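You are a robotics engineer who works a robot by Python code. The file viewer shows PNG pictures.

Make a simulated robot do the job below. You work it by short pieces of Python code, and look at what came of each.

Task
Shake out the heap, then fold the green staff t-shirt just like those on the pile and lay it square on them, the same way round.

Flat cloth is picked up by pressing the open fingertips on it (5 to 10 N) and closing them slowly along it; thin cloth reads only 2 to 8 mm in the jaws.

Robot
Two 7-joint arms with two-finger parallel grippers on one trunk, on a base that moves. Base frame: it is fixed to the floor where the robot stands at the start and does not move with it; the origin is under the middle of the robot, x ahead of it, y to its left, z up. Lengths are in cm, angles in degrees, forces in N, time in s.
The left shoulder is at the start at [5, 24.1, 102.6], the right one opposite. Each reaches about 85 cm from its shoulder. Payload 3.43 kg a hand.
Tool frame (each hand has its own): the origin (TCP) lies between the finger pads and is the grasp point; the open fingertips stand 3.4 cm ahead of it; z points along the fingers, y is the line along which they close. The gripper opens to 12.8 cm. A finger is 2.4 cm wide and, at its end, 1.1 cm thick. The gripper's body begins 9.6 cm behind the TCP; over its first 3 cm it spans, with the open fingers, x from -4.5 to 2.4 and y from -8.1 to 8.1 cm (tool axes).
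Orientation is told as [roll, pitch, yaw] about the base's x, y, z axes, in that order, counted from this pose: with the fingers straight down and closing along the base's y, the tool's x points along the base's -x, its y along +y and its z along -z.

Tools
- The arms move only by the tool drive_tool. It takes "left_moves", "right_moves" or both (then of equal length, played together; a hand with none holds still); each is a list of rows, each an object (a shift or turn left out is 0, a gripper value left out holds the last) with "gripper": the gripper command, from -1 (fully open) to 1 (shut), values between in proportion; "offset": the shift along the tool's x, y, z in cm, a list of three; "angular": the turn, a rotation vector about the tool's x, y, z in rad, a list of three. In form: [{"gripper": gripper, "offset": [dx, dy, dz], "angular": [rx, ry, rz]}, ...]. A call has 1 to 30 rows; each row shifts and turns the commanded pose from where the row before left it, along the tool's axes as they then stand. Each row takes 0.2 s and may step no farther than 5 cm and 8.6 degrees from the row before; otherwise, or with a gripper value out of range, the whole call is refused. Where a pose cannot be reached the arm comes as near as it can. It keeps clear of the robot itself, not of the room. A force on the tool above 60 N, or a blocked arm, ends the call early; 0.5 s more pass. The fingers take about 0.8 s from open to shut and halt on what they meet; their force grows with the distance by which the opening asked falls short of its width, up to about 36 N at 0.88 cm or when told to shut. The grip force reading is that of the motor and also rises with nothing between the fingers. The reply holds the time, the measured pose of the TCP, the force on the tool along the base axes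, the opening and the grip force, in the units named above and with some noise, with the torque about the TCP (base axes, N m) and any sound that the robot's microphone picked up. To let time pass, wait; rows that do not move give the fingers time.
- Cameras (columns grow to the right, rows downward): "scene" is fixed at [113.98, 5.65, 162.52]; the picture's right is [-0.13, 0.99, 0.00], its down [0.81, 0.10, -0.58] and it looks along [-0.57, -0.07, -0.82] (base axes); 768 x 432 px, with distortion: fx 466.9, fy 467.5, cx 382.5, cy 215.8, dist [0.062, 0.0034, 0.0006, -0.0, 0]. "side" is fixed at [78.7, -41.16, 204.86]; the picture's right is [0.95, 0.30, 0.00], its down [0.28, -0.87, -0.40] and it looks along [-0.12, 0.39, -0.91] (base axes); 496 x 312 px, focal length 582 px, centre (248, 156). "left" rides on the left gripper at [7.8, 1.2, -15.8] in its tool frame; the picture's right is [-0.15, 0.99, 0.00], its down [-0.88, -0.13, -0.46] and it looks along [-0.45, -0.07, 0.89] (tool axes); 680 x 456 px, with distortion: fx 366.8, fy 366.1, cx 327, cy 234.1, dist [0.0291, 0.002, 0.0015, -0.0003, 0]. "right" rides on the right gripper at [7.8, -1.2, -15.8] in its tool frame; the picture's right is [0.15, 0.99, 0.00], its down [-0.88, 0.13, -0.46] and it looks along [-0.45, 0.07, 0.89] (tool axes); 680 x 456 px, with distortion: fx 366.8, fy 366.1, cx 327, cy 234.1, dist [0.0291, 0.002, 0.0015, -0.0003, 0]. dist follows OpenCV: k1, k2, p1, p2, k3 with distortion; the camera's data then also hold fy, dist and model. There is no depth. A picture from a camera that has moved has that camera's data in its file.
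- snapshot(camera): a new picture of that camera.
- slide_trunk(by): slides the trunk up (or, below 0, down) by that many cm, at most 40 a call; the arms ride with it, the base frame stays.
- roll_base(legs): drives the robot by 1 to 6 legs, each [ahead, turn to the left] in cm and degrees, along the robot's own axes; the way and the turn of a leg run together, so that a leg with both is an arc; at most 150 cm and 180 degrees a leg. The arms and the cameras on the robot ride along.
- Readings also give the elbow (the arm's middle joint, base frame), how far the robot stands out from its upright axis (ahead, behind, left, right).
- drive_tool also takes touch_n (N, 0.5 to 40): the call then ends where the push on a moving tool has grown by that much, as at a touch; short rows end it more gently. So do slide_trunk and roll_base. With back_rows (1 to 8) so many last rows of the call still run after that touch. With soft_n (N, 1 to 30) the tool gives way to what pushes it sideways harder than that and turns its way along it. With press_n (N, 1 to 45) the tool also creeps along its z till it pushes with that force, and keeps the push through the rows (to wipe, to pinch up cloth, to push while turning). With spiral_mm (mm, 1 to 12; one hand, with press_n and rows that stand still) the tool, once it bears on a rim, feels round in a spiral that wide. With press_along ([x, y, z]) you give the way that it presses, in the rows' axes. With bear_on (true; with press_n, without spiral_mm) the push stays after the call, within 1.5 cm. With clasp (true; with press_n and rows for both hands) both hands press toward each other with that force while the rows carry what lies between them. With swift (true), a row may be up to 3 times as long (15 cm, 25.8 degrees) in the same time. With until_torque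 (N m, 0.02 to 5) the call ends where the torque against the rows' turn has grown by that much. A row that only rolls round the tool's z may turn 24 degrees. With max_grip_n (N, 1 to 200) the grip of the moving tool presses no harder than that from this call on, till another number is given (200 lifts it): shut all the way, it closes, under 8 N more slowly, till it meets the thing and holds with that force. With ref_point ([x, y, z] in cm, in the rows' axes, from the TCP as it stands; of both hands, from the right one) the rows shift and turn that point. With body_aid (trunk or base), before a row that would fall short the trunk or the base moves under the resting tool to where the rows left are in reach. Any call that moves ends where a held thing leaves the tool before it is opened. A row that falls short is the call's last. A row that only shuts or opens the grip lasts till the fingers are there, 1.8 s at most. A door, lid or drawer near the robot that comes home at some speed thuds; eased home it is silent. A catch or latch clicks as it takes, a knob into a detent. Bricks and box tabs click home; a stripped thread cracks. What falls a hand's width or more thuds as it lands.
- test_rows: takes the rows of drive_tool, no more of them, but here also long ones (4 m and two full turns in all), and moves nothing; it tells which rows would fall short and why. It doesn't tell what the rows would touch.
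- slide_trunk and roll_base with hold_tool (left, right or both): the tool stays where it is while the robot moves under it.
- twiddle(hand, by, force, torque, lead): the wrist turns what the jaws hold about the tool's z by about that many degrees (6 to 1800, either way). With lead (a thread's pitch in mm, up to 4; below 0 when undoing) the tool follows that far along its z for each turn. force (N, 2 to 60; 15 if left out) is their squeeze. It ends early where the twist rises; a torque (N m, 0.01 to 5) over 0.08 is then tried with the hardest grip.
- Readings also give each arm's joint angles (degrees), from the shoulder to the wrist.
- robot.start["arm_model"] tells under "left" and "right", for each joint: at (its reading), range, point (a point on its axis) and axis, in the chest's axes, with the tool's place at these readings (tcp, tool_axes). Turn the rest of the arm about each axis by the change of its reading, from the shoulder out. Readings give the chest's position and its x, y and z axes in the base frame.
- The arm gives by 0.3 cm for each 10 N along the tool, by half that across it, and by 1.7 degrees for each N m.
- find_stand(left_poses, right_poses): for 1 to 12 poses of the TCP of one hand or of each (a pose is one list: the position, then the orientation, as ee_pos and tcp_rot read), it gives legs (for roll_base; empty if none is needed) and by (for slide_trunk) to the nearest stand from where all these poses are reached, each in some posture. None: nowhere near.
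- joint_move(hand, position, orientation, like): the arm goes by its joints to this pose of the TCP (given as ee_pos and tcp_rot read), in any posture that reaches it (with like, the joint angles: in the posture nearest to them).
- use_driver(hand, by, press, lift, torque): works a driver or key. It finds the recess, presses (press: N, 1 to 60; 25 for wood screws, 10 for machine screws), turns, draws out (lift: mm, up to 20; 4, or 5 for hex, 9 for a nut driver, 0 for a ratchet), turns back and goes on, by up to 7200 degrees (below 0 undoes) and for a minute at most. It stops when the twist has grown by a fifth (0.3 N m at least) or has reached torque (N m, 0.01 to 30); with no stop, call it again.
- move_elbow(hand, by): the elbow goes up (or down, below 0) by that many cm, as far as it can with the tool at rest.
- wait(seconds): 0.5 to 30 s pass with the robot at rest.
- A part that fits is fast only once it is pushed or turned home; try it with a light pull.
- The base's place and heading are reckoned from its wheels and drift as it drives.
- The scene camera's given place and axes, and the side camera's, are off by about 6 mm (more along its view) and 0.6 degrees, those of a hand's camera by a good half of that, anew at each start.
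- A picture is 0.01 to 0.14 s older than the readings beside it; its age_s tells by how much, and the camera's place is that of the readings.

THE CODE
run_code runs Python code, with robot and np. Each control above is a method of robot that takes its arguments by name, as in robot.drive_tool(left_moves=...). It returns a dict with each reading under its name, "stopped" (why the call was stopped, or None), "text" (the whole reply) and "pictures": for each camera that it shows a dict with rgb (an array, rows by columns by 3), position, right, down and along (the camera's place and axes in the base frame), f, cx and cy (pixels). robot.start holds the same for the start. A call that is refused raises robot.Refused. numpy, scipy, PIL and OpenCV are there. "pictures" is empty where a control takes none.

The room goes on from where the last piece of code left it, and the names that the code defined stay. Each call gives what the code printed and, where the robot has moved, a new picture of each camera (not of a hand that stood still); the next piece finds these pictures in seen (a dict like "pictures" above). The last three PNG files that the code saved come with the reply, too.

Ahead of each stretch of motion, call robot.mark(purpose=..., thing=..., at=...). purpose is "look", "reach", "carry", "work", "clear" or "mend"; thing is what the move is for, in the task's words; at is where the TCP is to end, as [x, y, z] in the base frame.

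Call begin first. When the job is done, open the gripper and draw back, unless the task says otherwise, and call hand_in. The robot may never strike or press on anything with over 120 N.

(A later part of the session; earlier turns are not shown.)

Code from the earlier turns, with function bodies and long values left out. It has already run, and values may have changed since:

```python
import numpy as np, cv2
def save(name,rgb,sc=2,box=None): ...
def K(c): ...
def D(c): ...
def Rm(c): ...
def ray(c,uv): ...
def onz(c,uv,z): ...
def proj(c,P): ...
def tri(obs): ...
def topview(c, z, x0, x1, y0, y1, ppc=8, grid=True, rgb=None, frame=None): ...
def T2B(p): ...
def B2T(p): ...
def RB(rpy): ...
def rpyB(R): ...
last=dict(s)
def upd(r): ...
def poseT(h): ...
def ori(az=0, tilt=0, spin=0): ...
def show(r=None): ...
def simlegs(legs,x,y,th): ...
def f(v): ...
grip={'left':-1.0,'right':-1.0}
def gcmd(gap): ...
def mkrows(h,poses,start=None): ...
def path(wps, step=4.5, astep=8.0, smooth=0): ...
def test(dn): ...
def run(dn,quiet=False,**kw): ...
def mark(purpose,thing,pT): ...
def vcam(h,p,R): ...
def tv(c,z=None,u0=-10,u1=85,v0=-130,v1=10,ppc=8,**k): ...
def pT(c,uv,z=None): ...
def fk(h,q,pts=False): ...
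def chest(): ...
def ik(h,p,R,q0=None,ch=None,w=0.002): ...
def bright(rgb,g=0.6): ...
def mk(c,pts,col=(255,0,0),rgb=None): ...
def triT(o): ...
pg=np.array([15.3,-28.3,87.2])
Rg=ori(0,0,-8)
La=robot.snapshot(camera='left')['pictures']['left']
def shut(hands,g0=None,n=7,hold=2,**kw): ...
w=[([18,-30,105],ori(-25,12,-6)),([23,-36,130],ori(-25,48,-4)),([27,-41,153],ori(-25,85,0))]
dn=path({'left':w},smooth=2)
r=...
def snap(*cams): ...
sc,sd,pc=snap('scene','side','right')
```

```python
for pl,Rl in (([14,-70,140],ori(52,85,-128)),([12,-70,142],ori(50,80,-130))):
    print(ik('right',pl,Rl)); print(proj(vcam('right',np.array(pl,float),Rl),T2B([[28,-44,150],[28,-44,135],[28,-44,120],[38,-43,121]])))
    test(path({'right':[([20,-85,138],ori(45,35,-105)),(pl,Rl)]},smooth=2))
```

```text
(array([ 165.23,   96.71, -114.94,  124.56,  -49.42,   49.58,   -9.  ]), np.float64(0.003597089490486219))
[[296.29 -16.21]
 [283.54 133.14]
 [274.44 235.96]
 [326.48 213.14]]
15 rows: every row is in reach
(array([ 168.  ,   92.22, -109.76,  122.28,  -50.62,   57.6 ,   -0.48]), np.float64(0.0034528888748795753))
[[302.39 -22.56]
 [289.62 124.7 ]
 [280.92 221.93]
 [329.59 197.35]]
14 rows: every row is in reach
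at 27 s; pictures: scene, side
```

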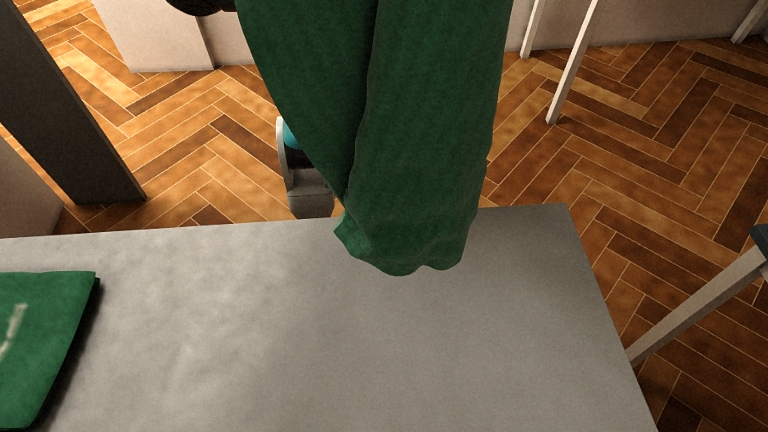

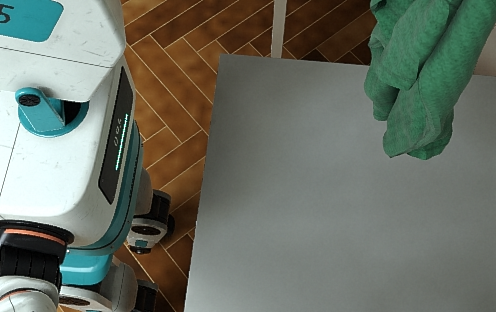

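```python
pl=[11,-69,146];Rl=ori(50,87,-130)
dn=path({'right':[([19,-85,140],ori(45,35,-105)),(pl,Rl)]},smooth=2); test(dn)
mark('reach','green staff t-shirt',pl)
r=run(dn)
sc,sd,rc=snap('scene','side','right')
save('a.png',bright(rc['rgb'],.7),3,(150,0,520,340))
```

```text
15 rows: every row is in reach
stopped: None
left T [ 26.95 -41.21 172.9 ] rpyT [-77.6  -64.7   53.55] F [3.3, -0.8, -1.8] gap 0.77 gf 6.9 q [157.2, 9.9, -96.9, 39.3, -67.1, 59.4, -138.0] elbT [ -7.01 -18.56 150.9 ]
right T [ 10.96 -68.92 146.01] rpyT [   6.3    87.1  -123.75] F [-1.1, 1.6, 0.5] gap 12.81 gf 0.1 q [147.2, 90.6, -86.1, 122.6, -50.7, 51.0, 2.8] elbT [ -16.73 -101.43  124.  ]
t 30.9 baseT [-24.16 -46.58] 1.15 chest z 122.54
at 31 s; pictures: scene, right, side, a.png
```

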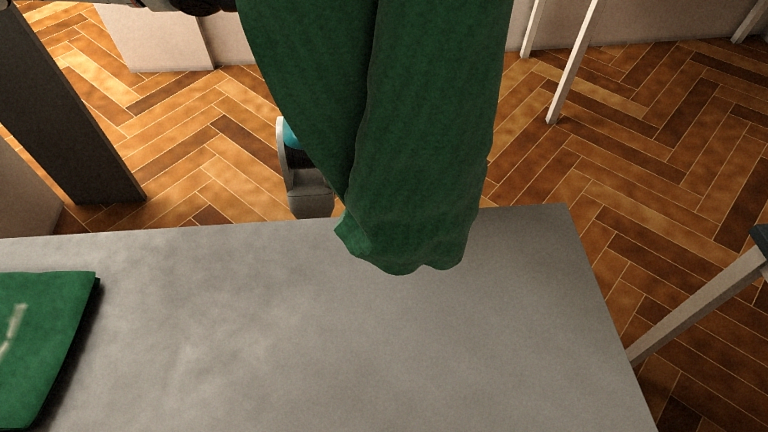

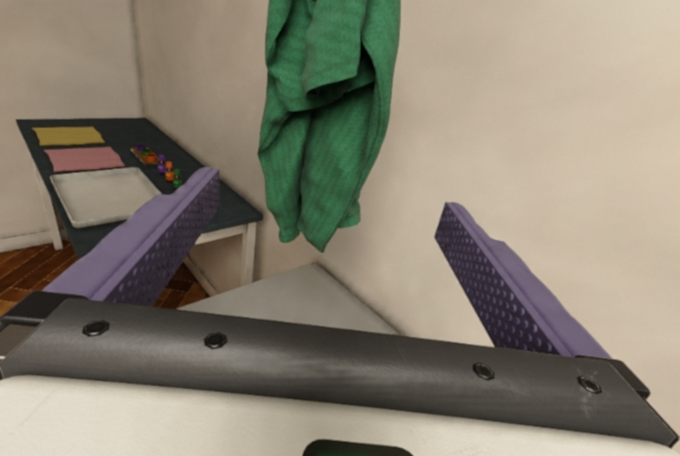

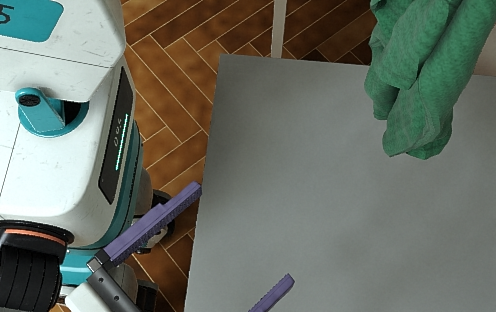

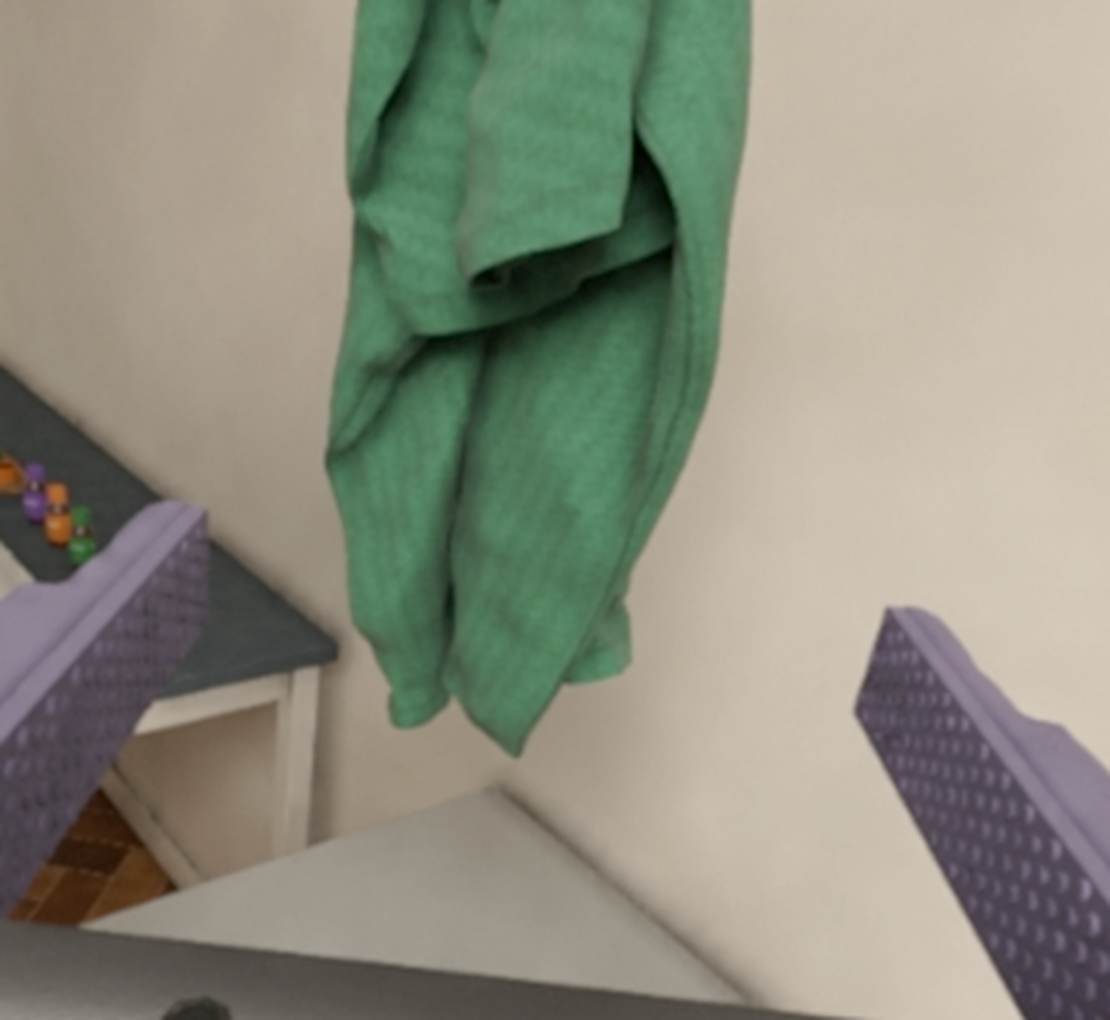

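```python
for n,o in (('hem tip',[(rc,(322,251)),(sd,(391,157)),(sc,(335,230))]),('hem tip2',[(rc,(322,251)),(sd,(391,157))]),('slv1',[(rc,(357,76)),(sd,(409,89))]),('slv2',[(rc,(307,93)),(sd,(381,80))]),('slvB',[(rc,(288,241)),(sd,(380,120))]),('collar',[(rc,(260,154)),(sd,(369,44))]),('hemfar',[(rc,(359,222)),(sd,(426,160))]),('hem up',[(rc,(363,45)),(sd,(419,77))])):
    print(n,triT(o))
def avg(cam,n=6):
    ps=[robot.snapshot(camera=cam)['pictures'][cam] for _ in range(n)]
    c=dict(ps[-1]); c['rgb']=np.mean([p['rgb'] for p in ps],0).round().astype(np.uint8); return c
def enh(rgb,g=.7,clip=3):
    lab=cv2.cvtColor(bright(rgb,g),cv2.COLOR_RGB2LAB); lab[...,0]=cv2.createCLAHE(clip,(6,6)).apply(lab[...,0]); return cv2.cvtColor(lab,cv2.COLOR_LAB2RGB)
rc=avg('right',3); sd=avg('side',3)
save('a.png',enh(rc['rgb']),5,(240,0,420,260)); save('b.png',enh(sd['rgb'],.9),7,(345,0,496,175))
print(last['t'],robot.snapshot(camera='side').keys())
```

```text
hem tip (array([ 33.48, -47.12, 124.62]), [0.8, 0.39, 1.17])
hem tip2 (array([ 33.3, -46.5, 124.6]), [0.22, 0.22])
slv1 (array([ 29.67, -50.38, 150.2 ]), [0.06, 0.06])
slv2 (array([ 26.72, -47.25, 147.46]), [0.66, 0.66])
slvB (array([ 31.99, -39.46, 122.79]), [0.14, 0.14])
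collar (array([ 27.76, -35.43, 136.72]), [0.18, 0.18])
hemfar (array([ 36.95, -49.19, 130.28]), [0.13, 0.13])
hem up (array([ 29.88, -50.45, 153.05]), [0.11, 0.11])
30.9 dict_keys(['stopped', 'text', 'taken', 'pictures'])
at 31 s; pictures: a.png, b.png
```

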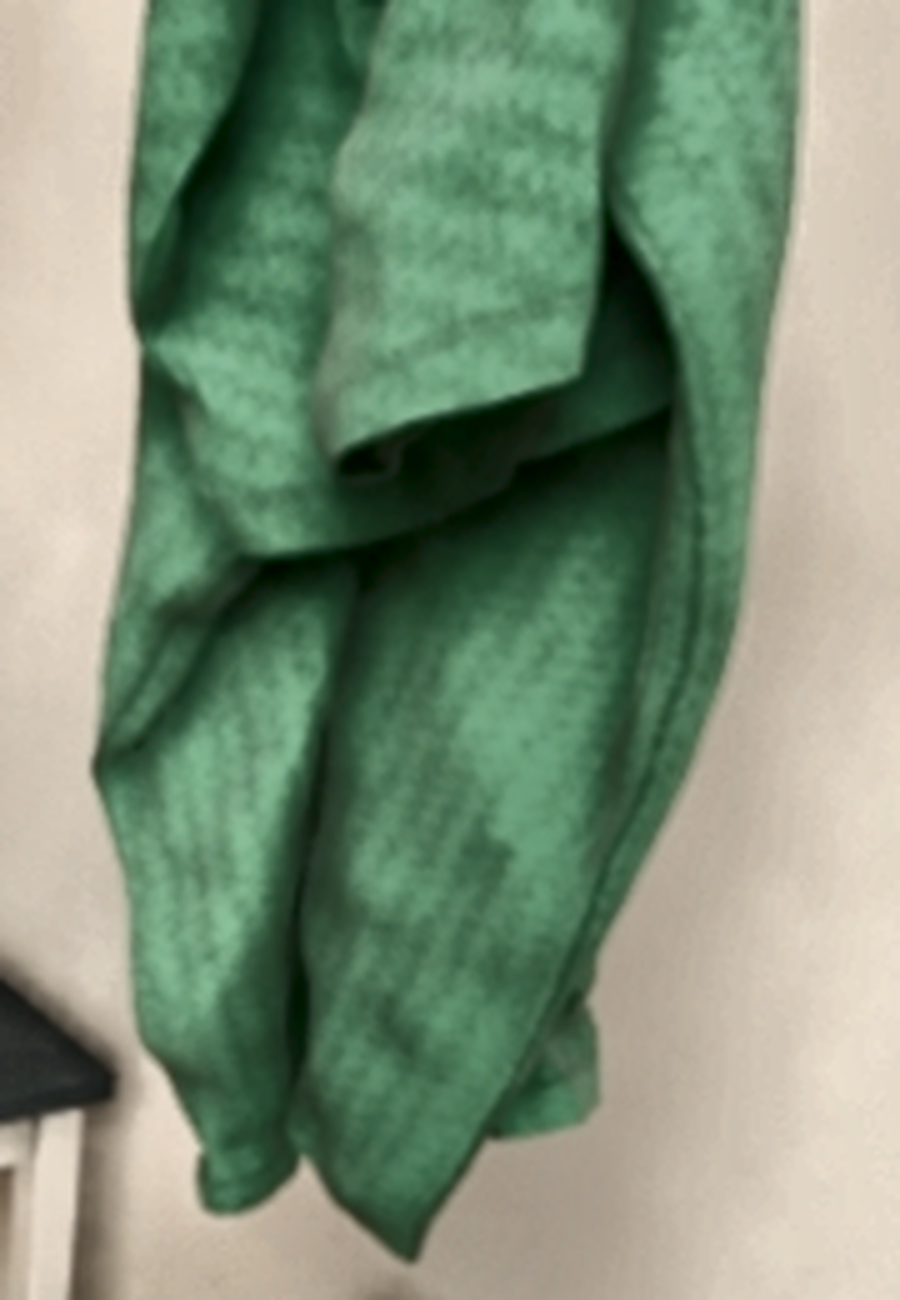

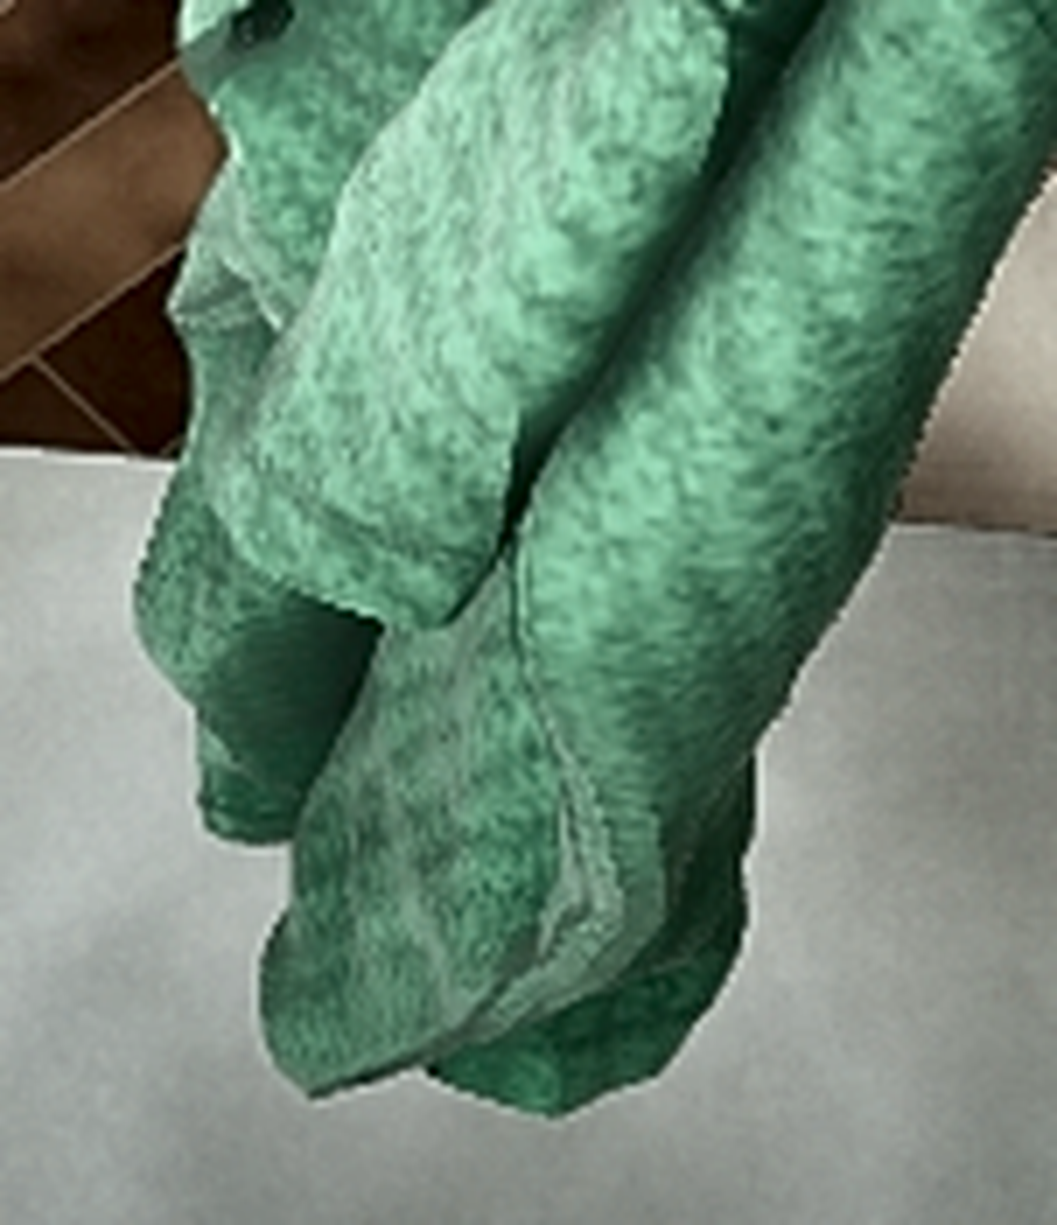

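```python
Rg=ori(53,84,-127); pg=np.array([33.1,-47.2,127.2]); pre=pg-11*Rg[:,2]
print(pre,ik('right',pg,Rg))
dn=path({'right':[(pre,Rg,gcmd(8.5))]}); test(dn)
mark('reach','hem corner of the green staff t-shirt',pg)
r=run(dn)
sc,sd,rc2=snap('scene','side','right')
save('a.png',mk(rc2,[pg,[33.3,-46.7,124.6]],rgb=bright(rc2['rgb'],.7)),3,(150,0,520,340))
```

```text
[ 26.52 -55.94 128.35] (array([  90.99,   47.75,  -77.82,  110.49, -118.14,   21.23,   32.76]), np.float64(0.005586881519453211))
6 rows: every row is in reach
stopped: None
left T [ 26.88 -41.26 172.94] rpyT [-77.7  -64.7   53.65] F [2.5, -0.4, -0.7] gap 0.77 gf 7.0 q [157.2, 9.8, -96.9, 39.2, -67.1, 59.4, -138.1] elbT [ -7.03 -18.65 150.9 ]
right T [ 26.5  -55.93 128.33] rpyT [  -0.6    84.2  -127.75] F [-0.4, 1.3, 0.2] gap 8.5 gf 0.0 q [125.7, 67.9, -113.5, 124.7, -94.2, 7.2, 20.5] elbT [ -6.25 -98.21 129.7 ]
t 33.2 baseT [-24.17 -46.58] 1.15 chest z 122.52
at 33 s; pictures: scene, right, side, a.png
```

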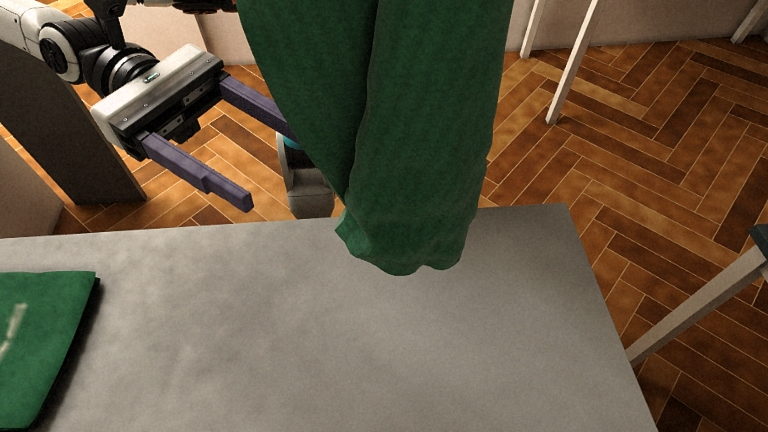

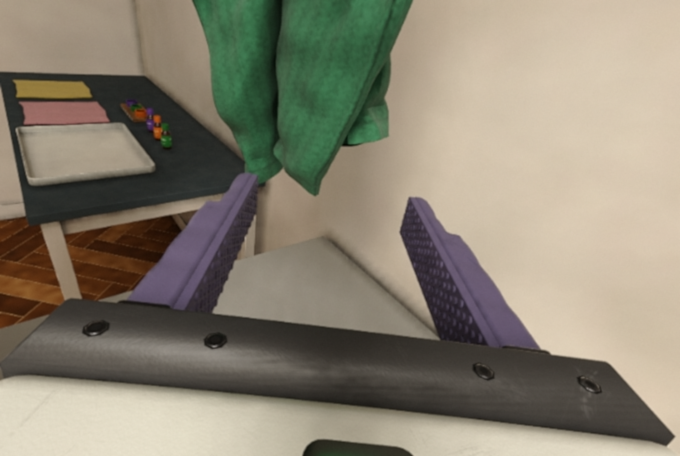

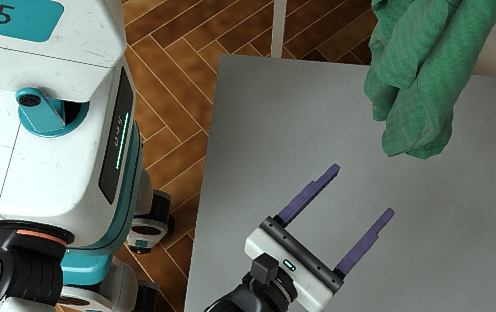

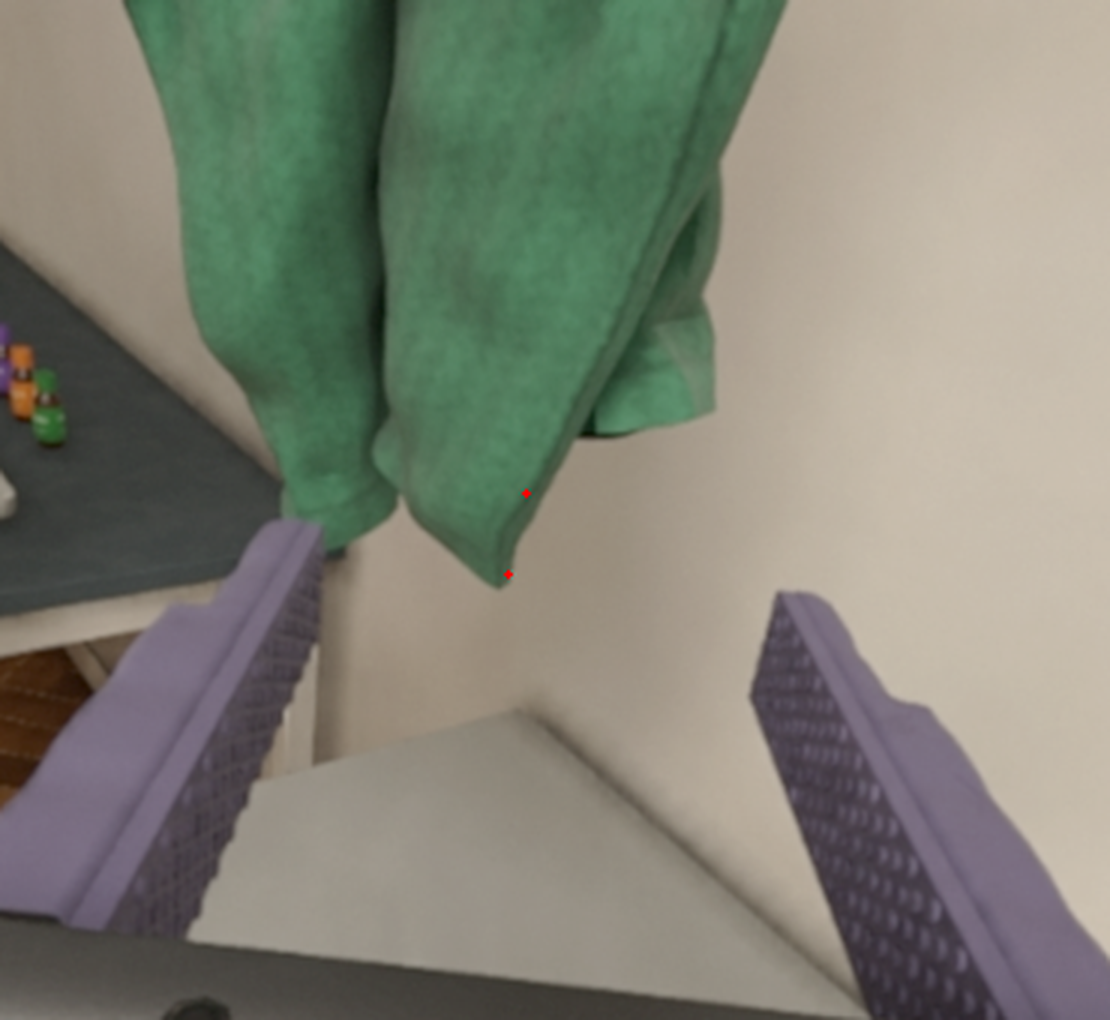

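```python
print(triT([(rc,(322,251)),(rc2,(317,195.5)),(sd,(390,156.5))]))
pg=np.array([32.7,-47.0,126.6])
dn=path({'right':[(pg,Rg,gcmd(8))]},step=3)
r=run(dn,quiet=True); rc3=snap('right')[0]
mark('work','hem corner of the green staff t-shirt',pg)
r=shut(['right'],n=1,hold=1)
save('a.png',bright(rc3['rgb'],.7),2)
```

```text
(array([ 33.34, -46.37, 124.27]), [0.29, 0.21, 0.09])
stopped: None
left T [ 26.93 -41.2  172.91] rpyT [-77.7  -64.7   53.65] F [2.6, 0.3, -1.2] gap 0.77 gf 6.6 q [157.2, 9.8, -96.9, 39.2, -67.1, 59.4, -138.1] elbT [ -7.03 -18.65 150.9 ]
right T [ 32.63 -46.96 126.52] rpyT [  -2.3    83.7  -129.15] F [0.4, 1.5, 0.4] gap 0.24 gf 36.1 q [100.1, 48.6, -90.0, 111.7, -127.8, 15.8, 47.3] elbT [  3.97 -91.87 126.4 ]
t 37.2 baseT [-24.16 -46.58] 1.15 chest z 122.52
at 37 s; pictures: scene, right, side, a.png
```

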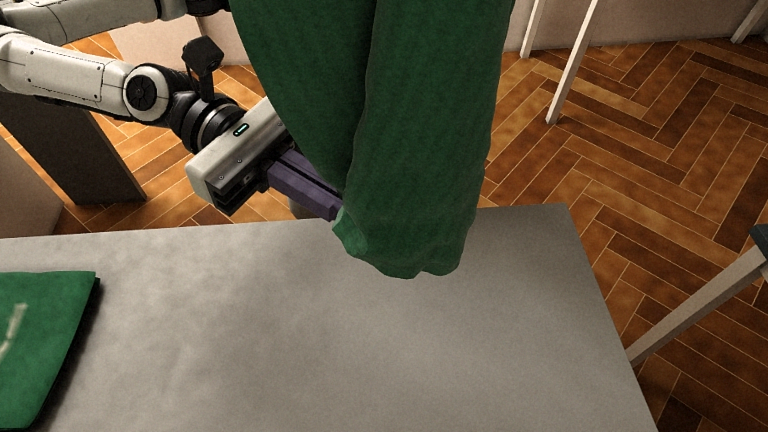

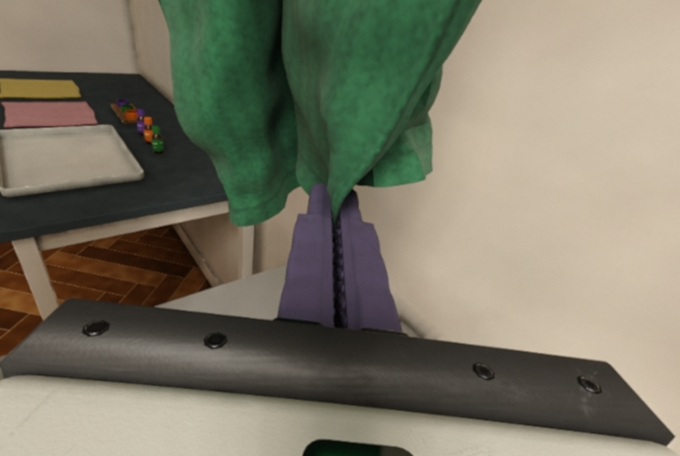

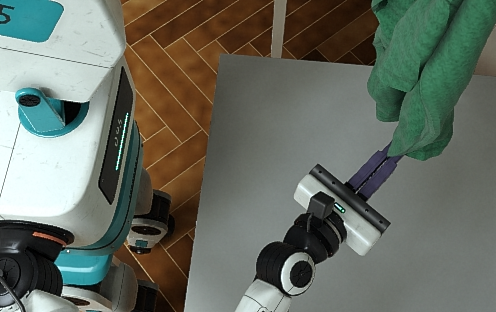

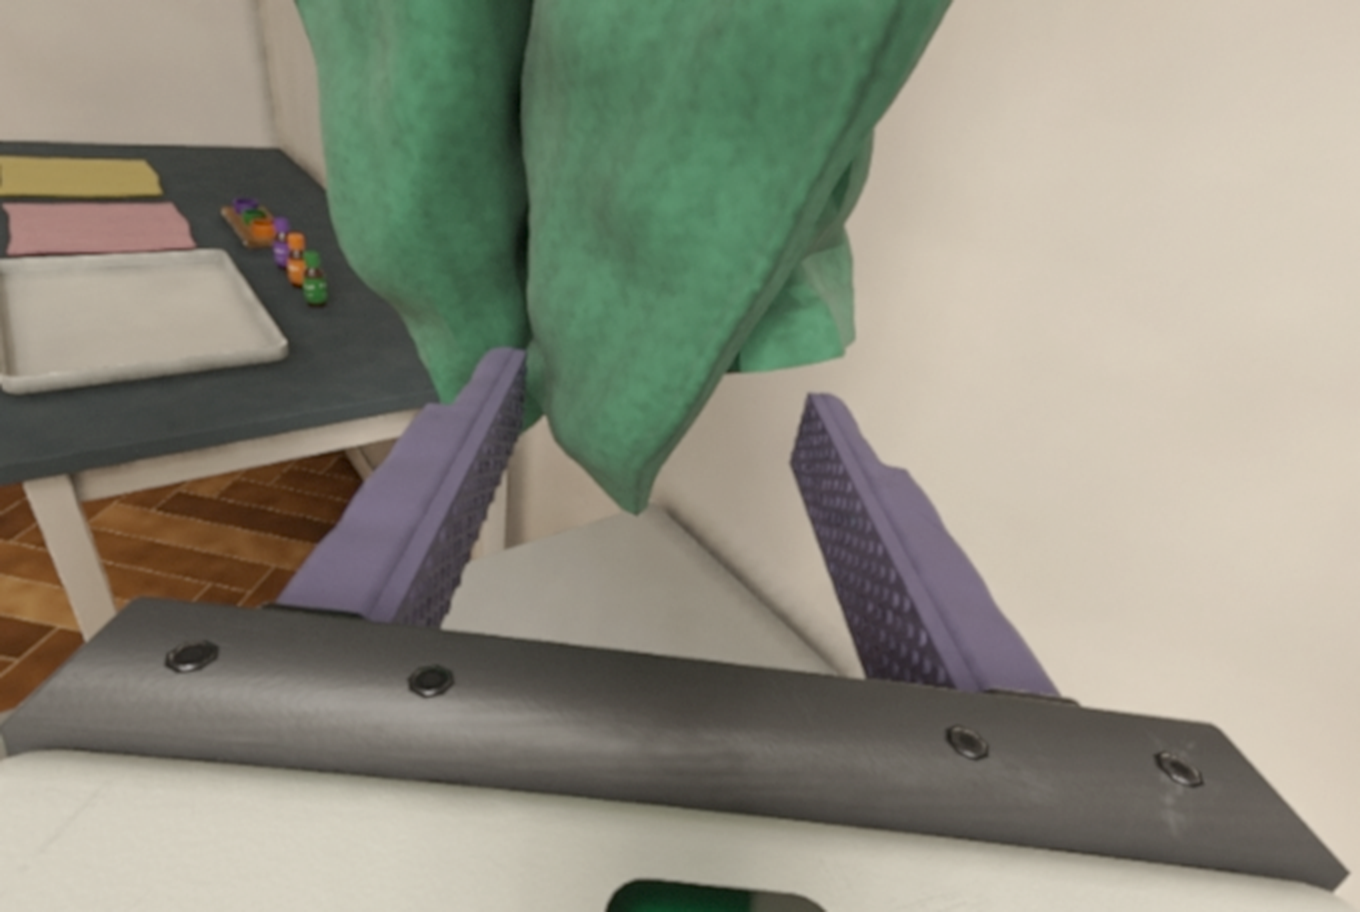

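```python
wl=[([27,-28,162],ori(-20,78,0)),([26,-21,143],ori(-15,62,0))]
wr=[([30,-57,133],ori(35,70,-115)),([26,-66,143],ori(10,58,-92))]
print(ik('left',*wl[-1]),ik('right',*wr[-1]))
dn=path({'left':wl,'right':wr},step=3.5,smooth=2); test(dn)
print([round(float(np.linalg.norm(a[0]-b[0])),1) for a,b in zip(dn['left'],dn['right'])])
mark('work','shake out the green staff t-shirt',wr[-1][0])
r=run(dn)
```

```text
(array([ 157.94,   57.67, -111.28,  103.72,  -78.95,   64.32, -131.35]), np.float64(0.0016049587975829548)) (array([138.23,  49.67, -83.22, 103.11, -91.57,  84.98, -29.82]), np.float64(0.002000268047794258))
11 rows: every row is in reach
[44.5, 42.5, 41.2, 40.6, 40.2, 39.8, 39.5, 39.8, 40.8, 42.6, 45.0]
stopped: None
left T [ 26.04 -21.14 142.96] rpyT [-25.8  -58.6   14.55] F [1.6, 0.5, -2.3] gap 0.77 gf 6.3 q [151.5, 58.6, -103.0, 103.8, -82.1, 67.8, -130.5] elbT [-10.78   3.39 138.  ]
right T [ 26.01 -66.03 143.1 ] rpyT [ 57.3    9.9  -86.55] F [-0.3, 1.0, -0.4] gap 0.24 gf 36.6 q [153.0, 48.9, -102.3, 102.7, -83.8, 75.5, -30.4] elbT [ -7.35 -92.26 141.8 ]
t 41.0 baseT [-24.16 -46.58] 1.15 chest z 122.5
at 41 s; pictures: scene, right, left, side
```

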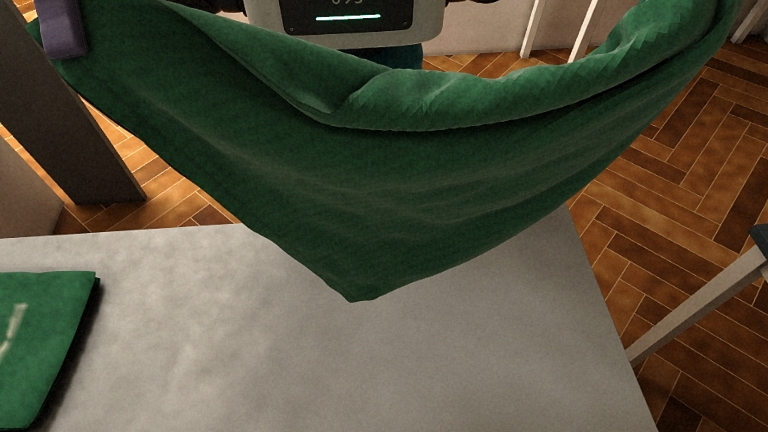

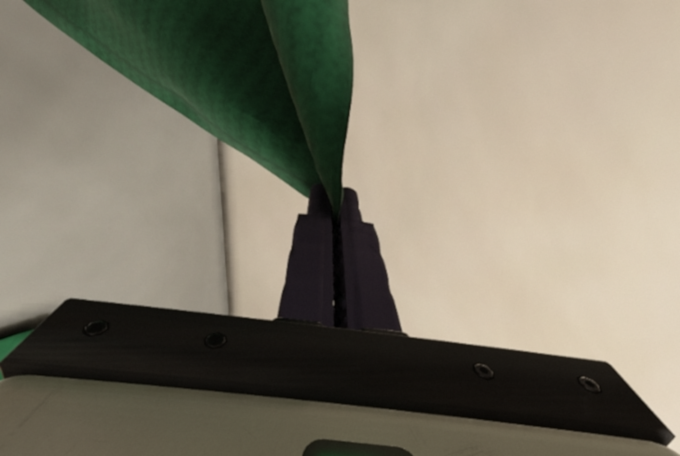

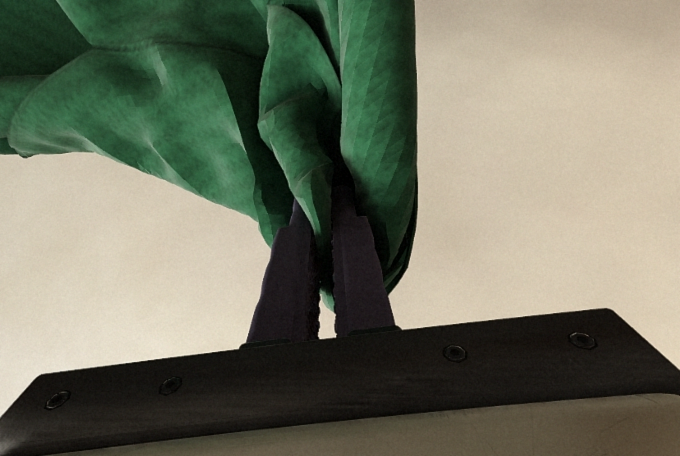

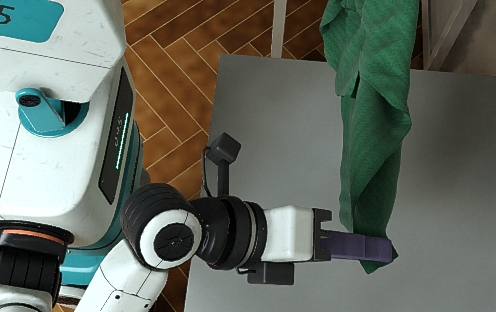

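```python
sc=avg('scene',3); sd=avg('side',3); lc=avg('left',2)
save('a.png',enh(sc['rgb'],.55,2),2,(0,0,768,320)); save('b.png',enh(sd['rgb'],.9,2),4,(290,0,450,290)); save('c.png',enh(lc['rgb'],.6,2),2.5,(0,0,450,330))
```

```text
at 44 s; pictures: a.png, b.png, c.png
```

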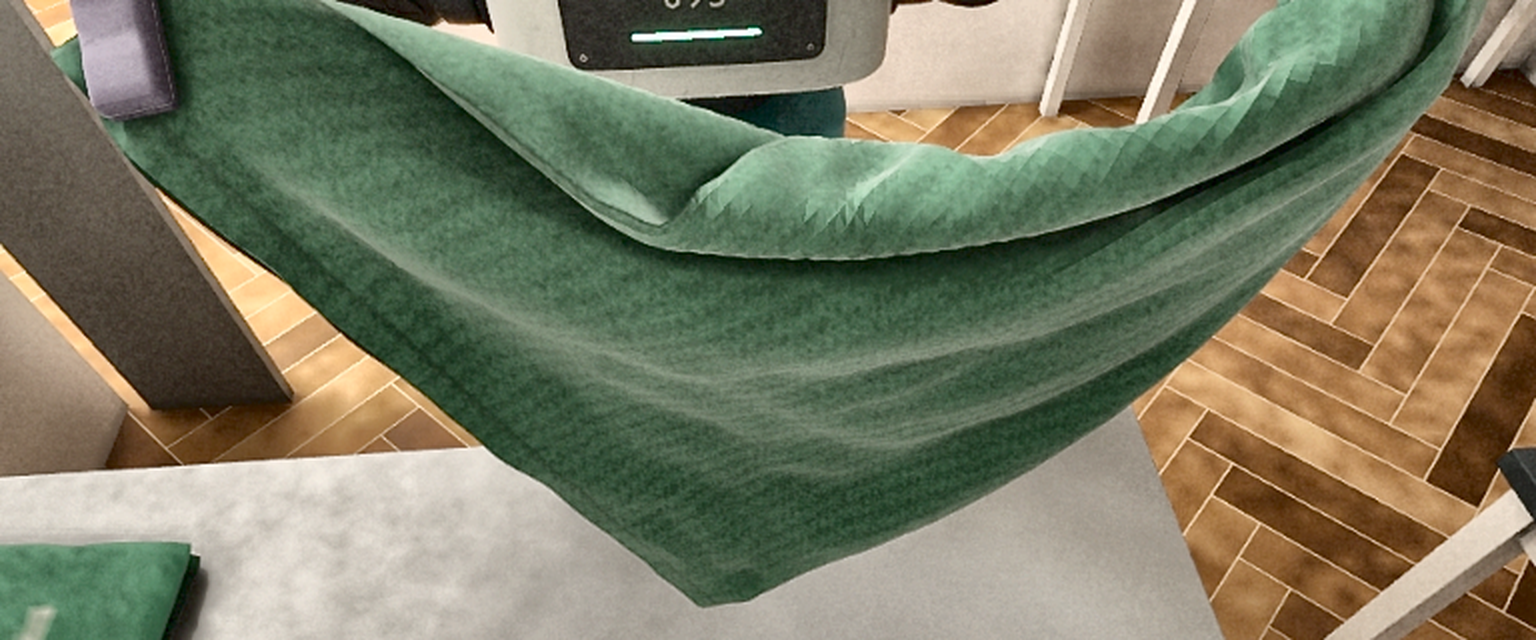

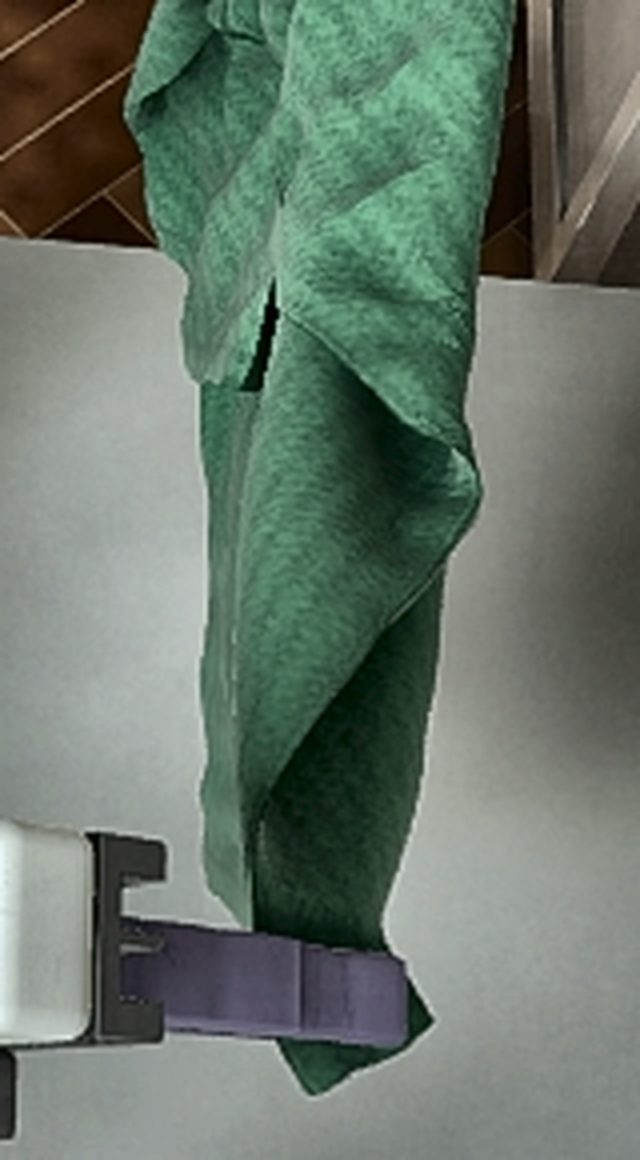

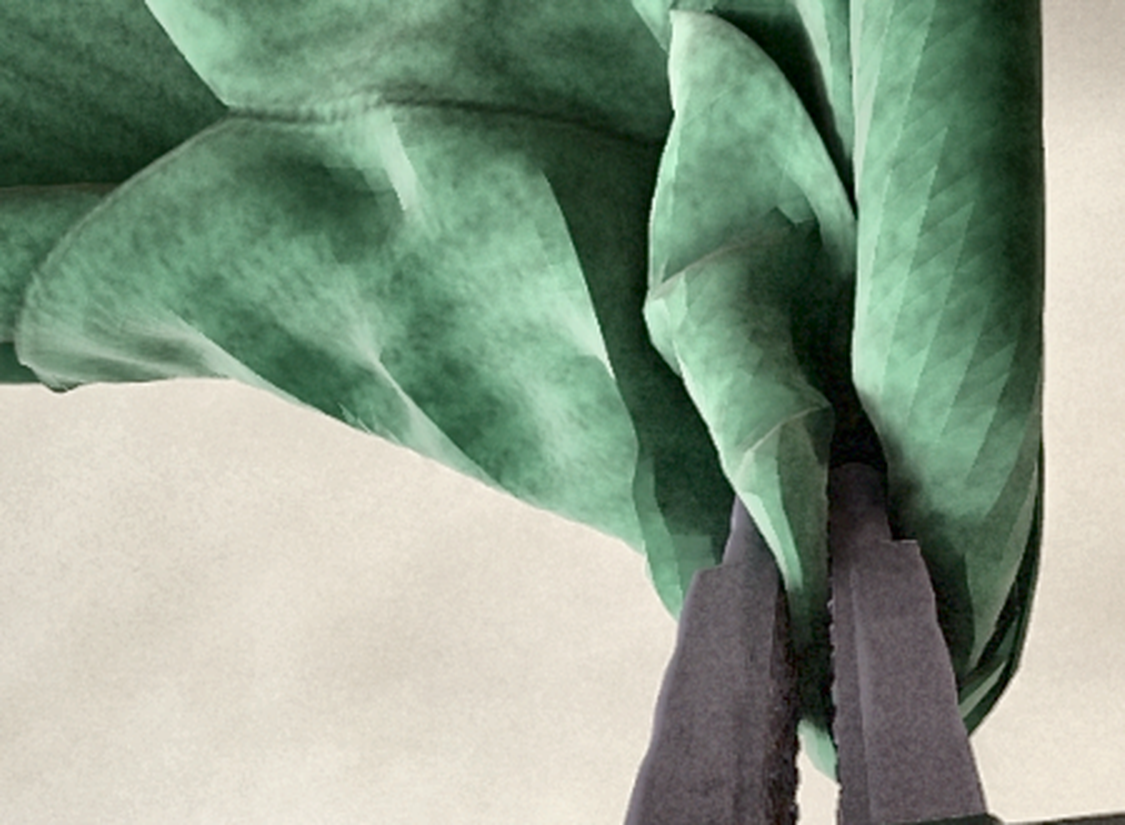

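```python
wr=[([27,-53,171],ori(5,82,-90))]
wl=[([24,-27,135],ori(-30,35,20))]
print(ik('left',*wl[-1]),ik('right',*wr[-1]))
dn=path({'left':wl,'right':wr},step=3.5); test(dn)
print([round(float(np.linalg.norm(a[0]-b[0])),1) for a,b in zip(dn['left'],dn['right'])])
mark('work','shake out the green staff t-shirt',wr[-1][0])
r=run(dn,quiet=True)
if not r['stopped']:
    r=upd(robot.drive_tool(left_moves=[{'gripper':-1.0}])); grip['left']=-1.0
    pl=[7,-21,134];Rl=ori(-57,80,123)
    dn=path({'left':[([17,-20,138],ori(-40,50,60)),(pl,Rl)]},smooth=2); t_=test(dn)
    if 'every row' in t_['text']:
        mark('reach','shoulder of the green staff t-shirt',pl); r=run(dn)
```

```text
(array([ 145.89,   46.52, -104.8 ,   93.34,  -60.6 ,   80.51, -112.11]), np.float64(0.0005160046074806603)) (array([160.18,   5.84, -99.07,  42.62, -87.44,  72.15, -48.63]), np.float64(0.0033625176379513057))
9 rows: every row is in reach
[43.0, 41.5, 40.5, 39.9, 39.9, 40.3, 41.3, 42.7, 44.5]
16 rows: every row is in reach
stopped: None
left T [  6.99 -21.   134.05] rpyT [ -0.3   80.2  123.05] F [3.6, 0.2, 0.9] gap 12.77 gf 0.1 q [146.2, 108.2, -96.4, 130.8, -38.7, 59.8, -19.5] elbT [-23.96   7.8  116.  ]
right T [ 26.78 -52.97 171.  ] rpyT [ 82.1    5.1  -85.65] F [-0.9, -0.6, -0.7] gap 0.28 gf 36.2 q [158.1, 6.7, -92.9, 44.1, -93.4, 74.5, -47.7] elbT [ -6.43 -71.81 151.4 ]
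t 55.6 baseT [-24.16 -46.58] 1.15 chest z 122.64
at 56 s; pictures: scene, right, left, side
```

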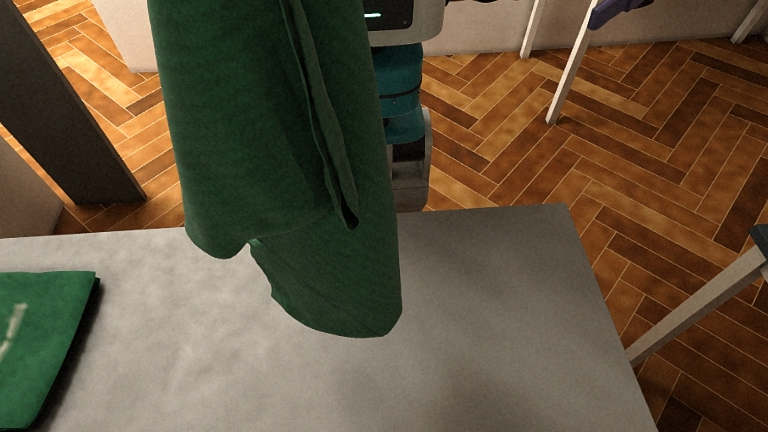

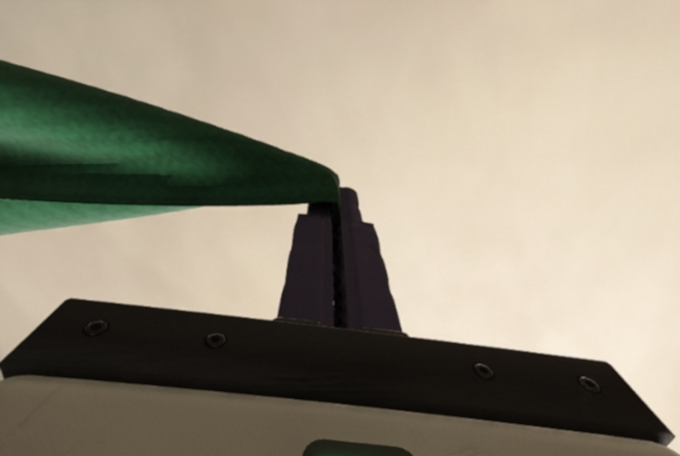

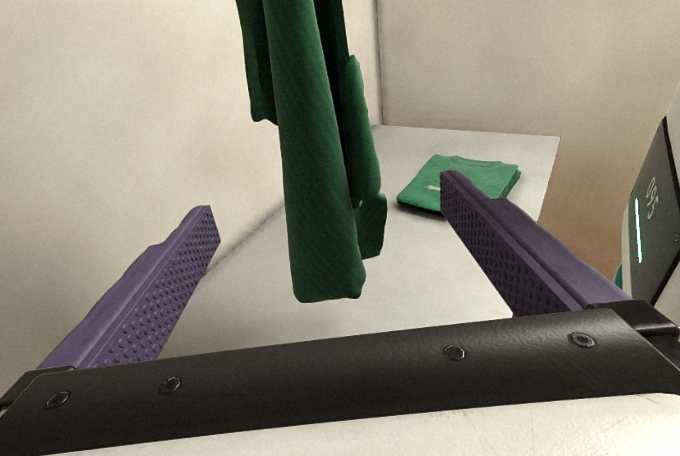

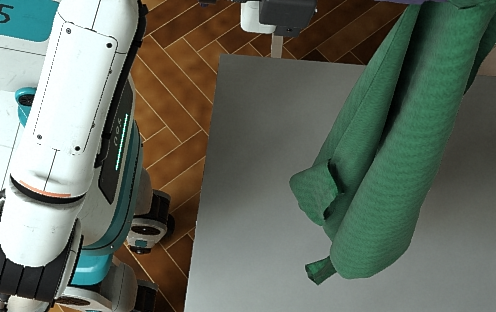

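```python
sc=avg('scene',3); sd=avg('side',3); lc=avg('left',3)
save('a.png',enh(sc['rgb'],.5,2),3.2,(130,0,430,350)); save('b.png',enh(sd['rgb'],.8,2),4,(275,0,496,295)); save('c.png',enh(lc['rgb'],.5,2),4,(220,0,420,315))
```

```text
at 59 s; pictures: a.png, b.png, c.png
```

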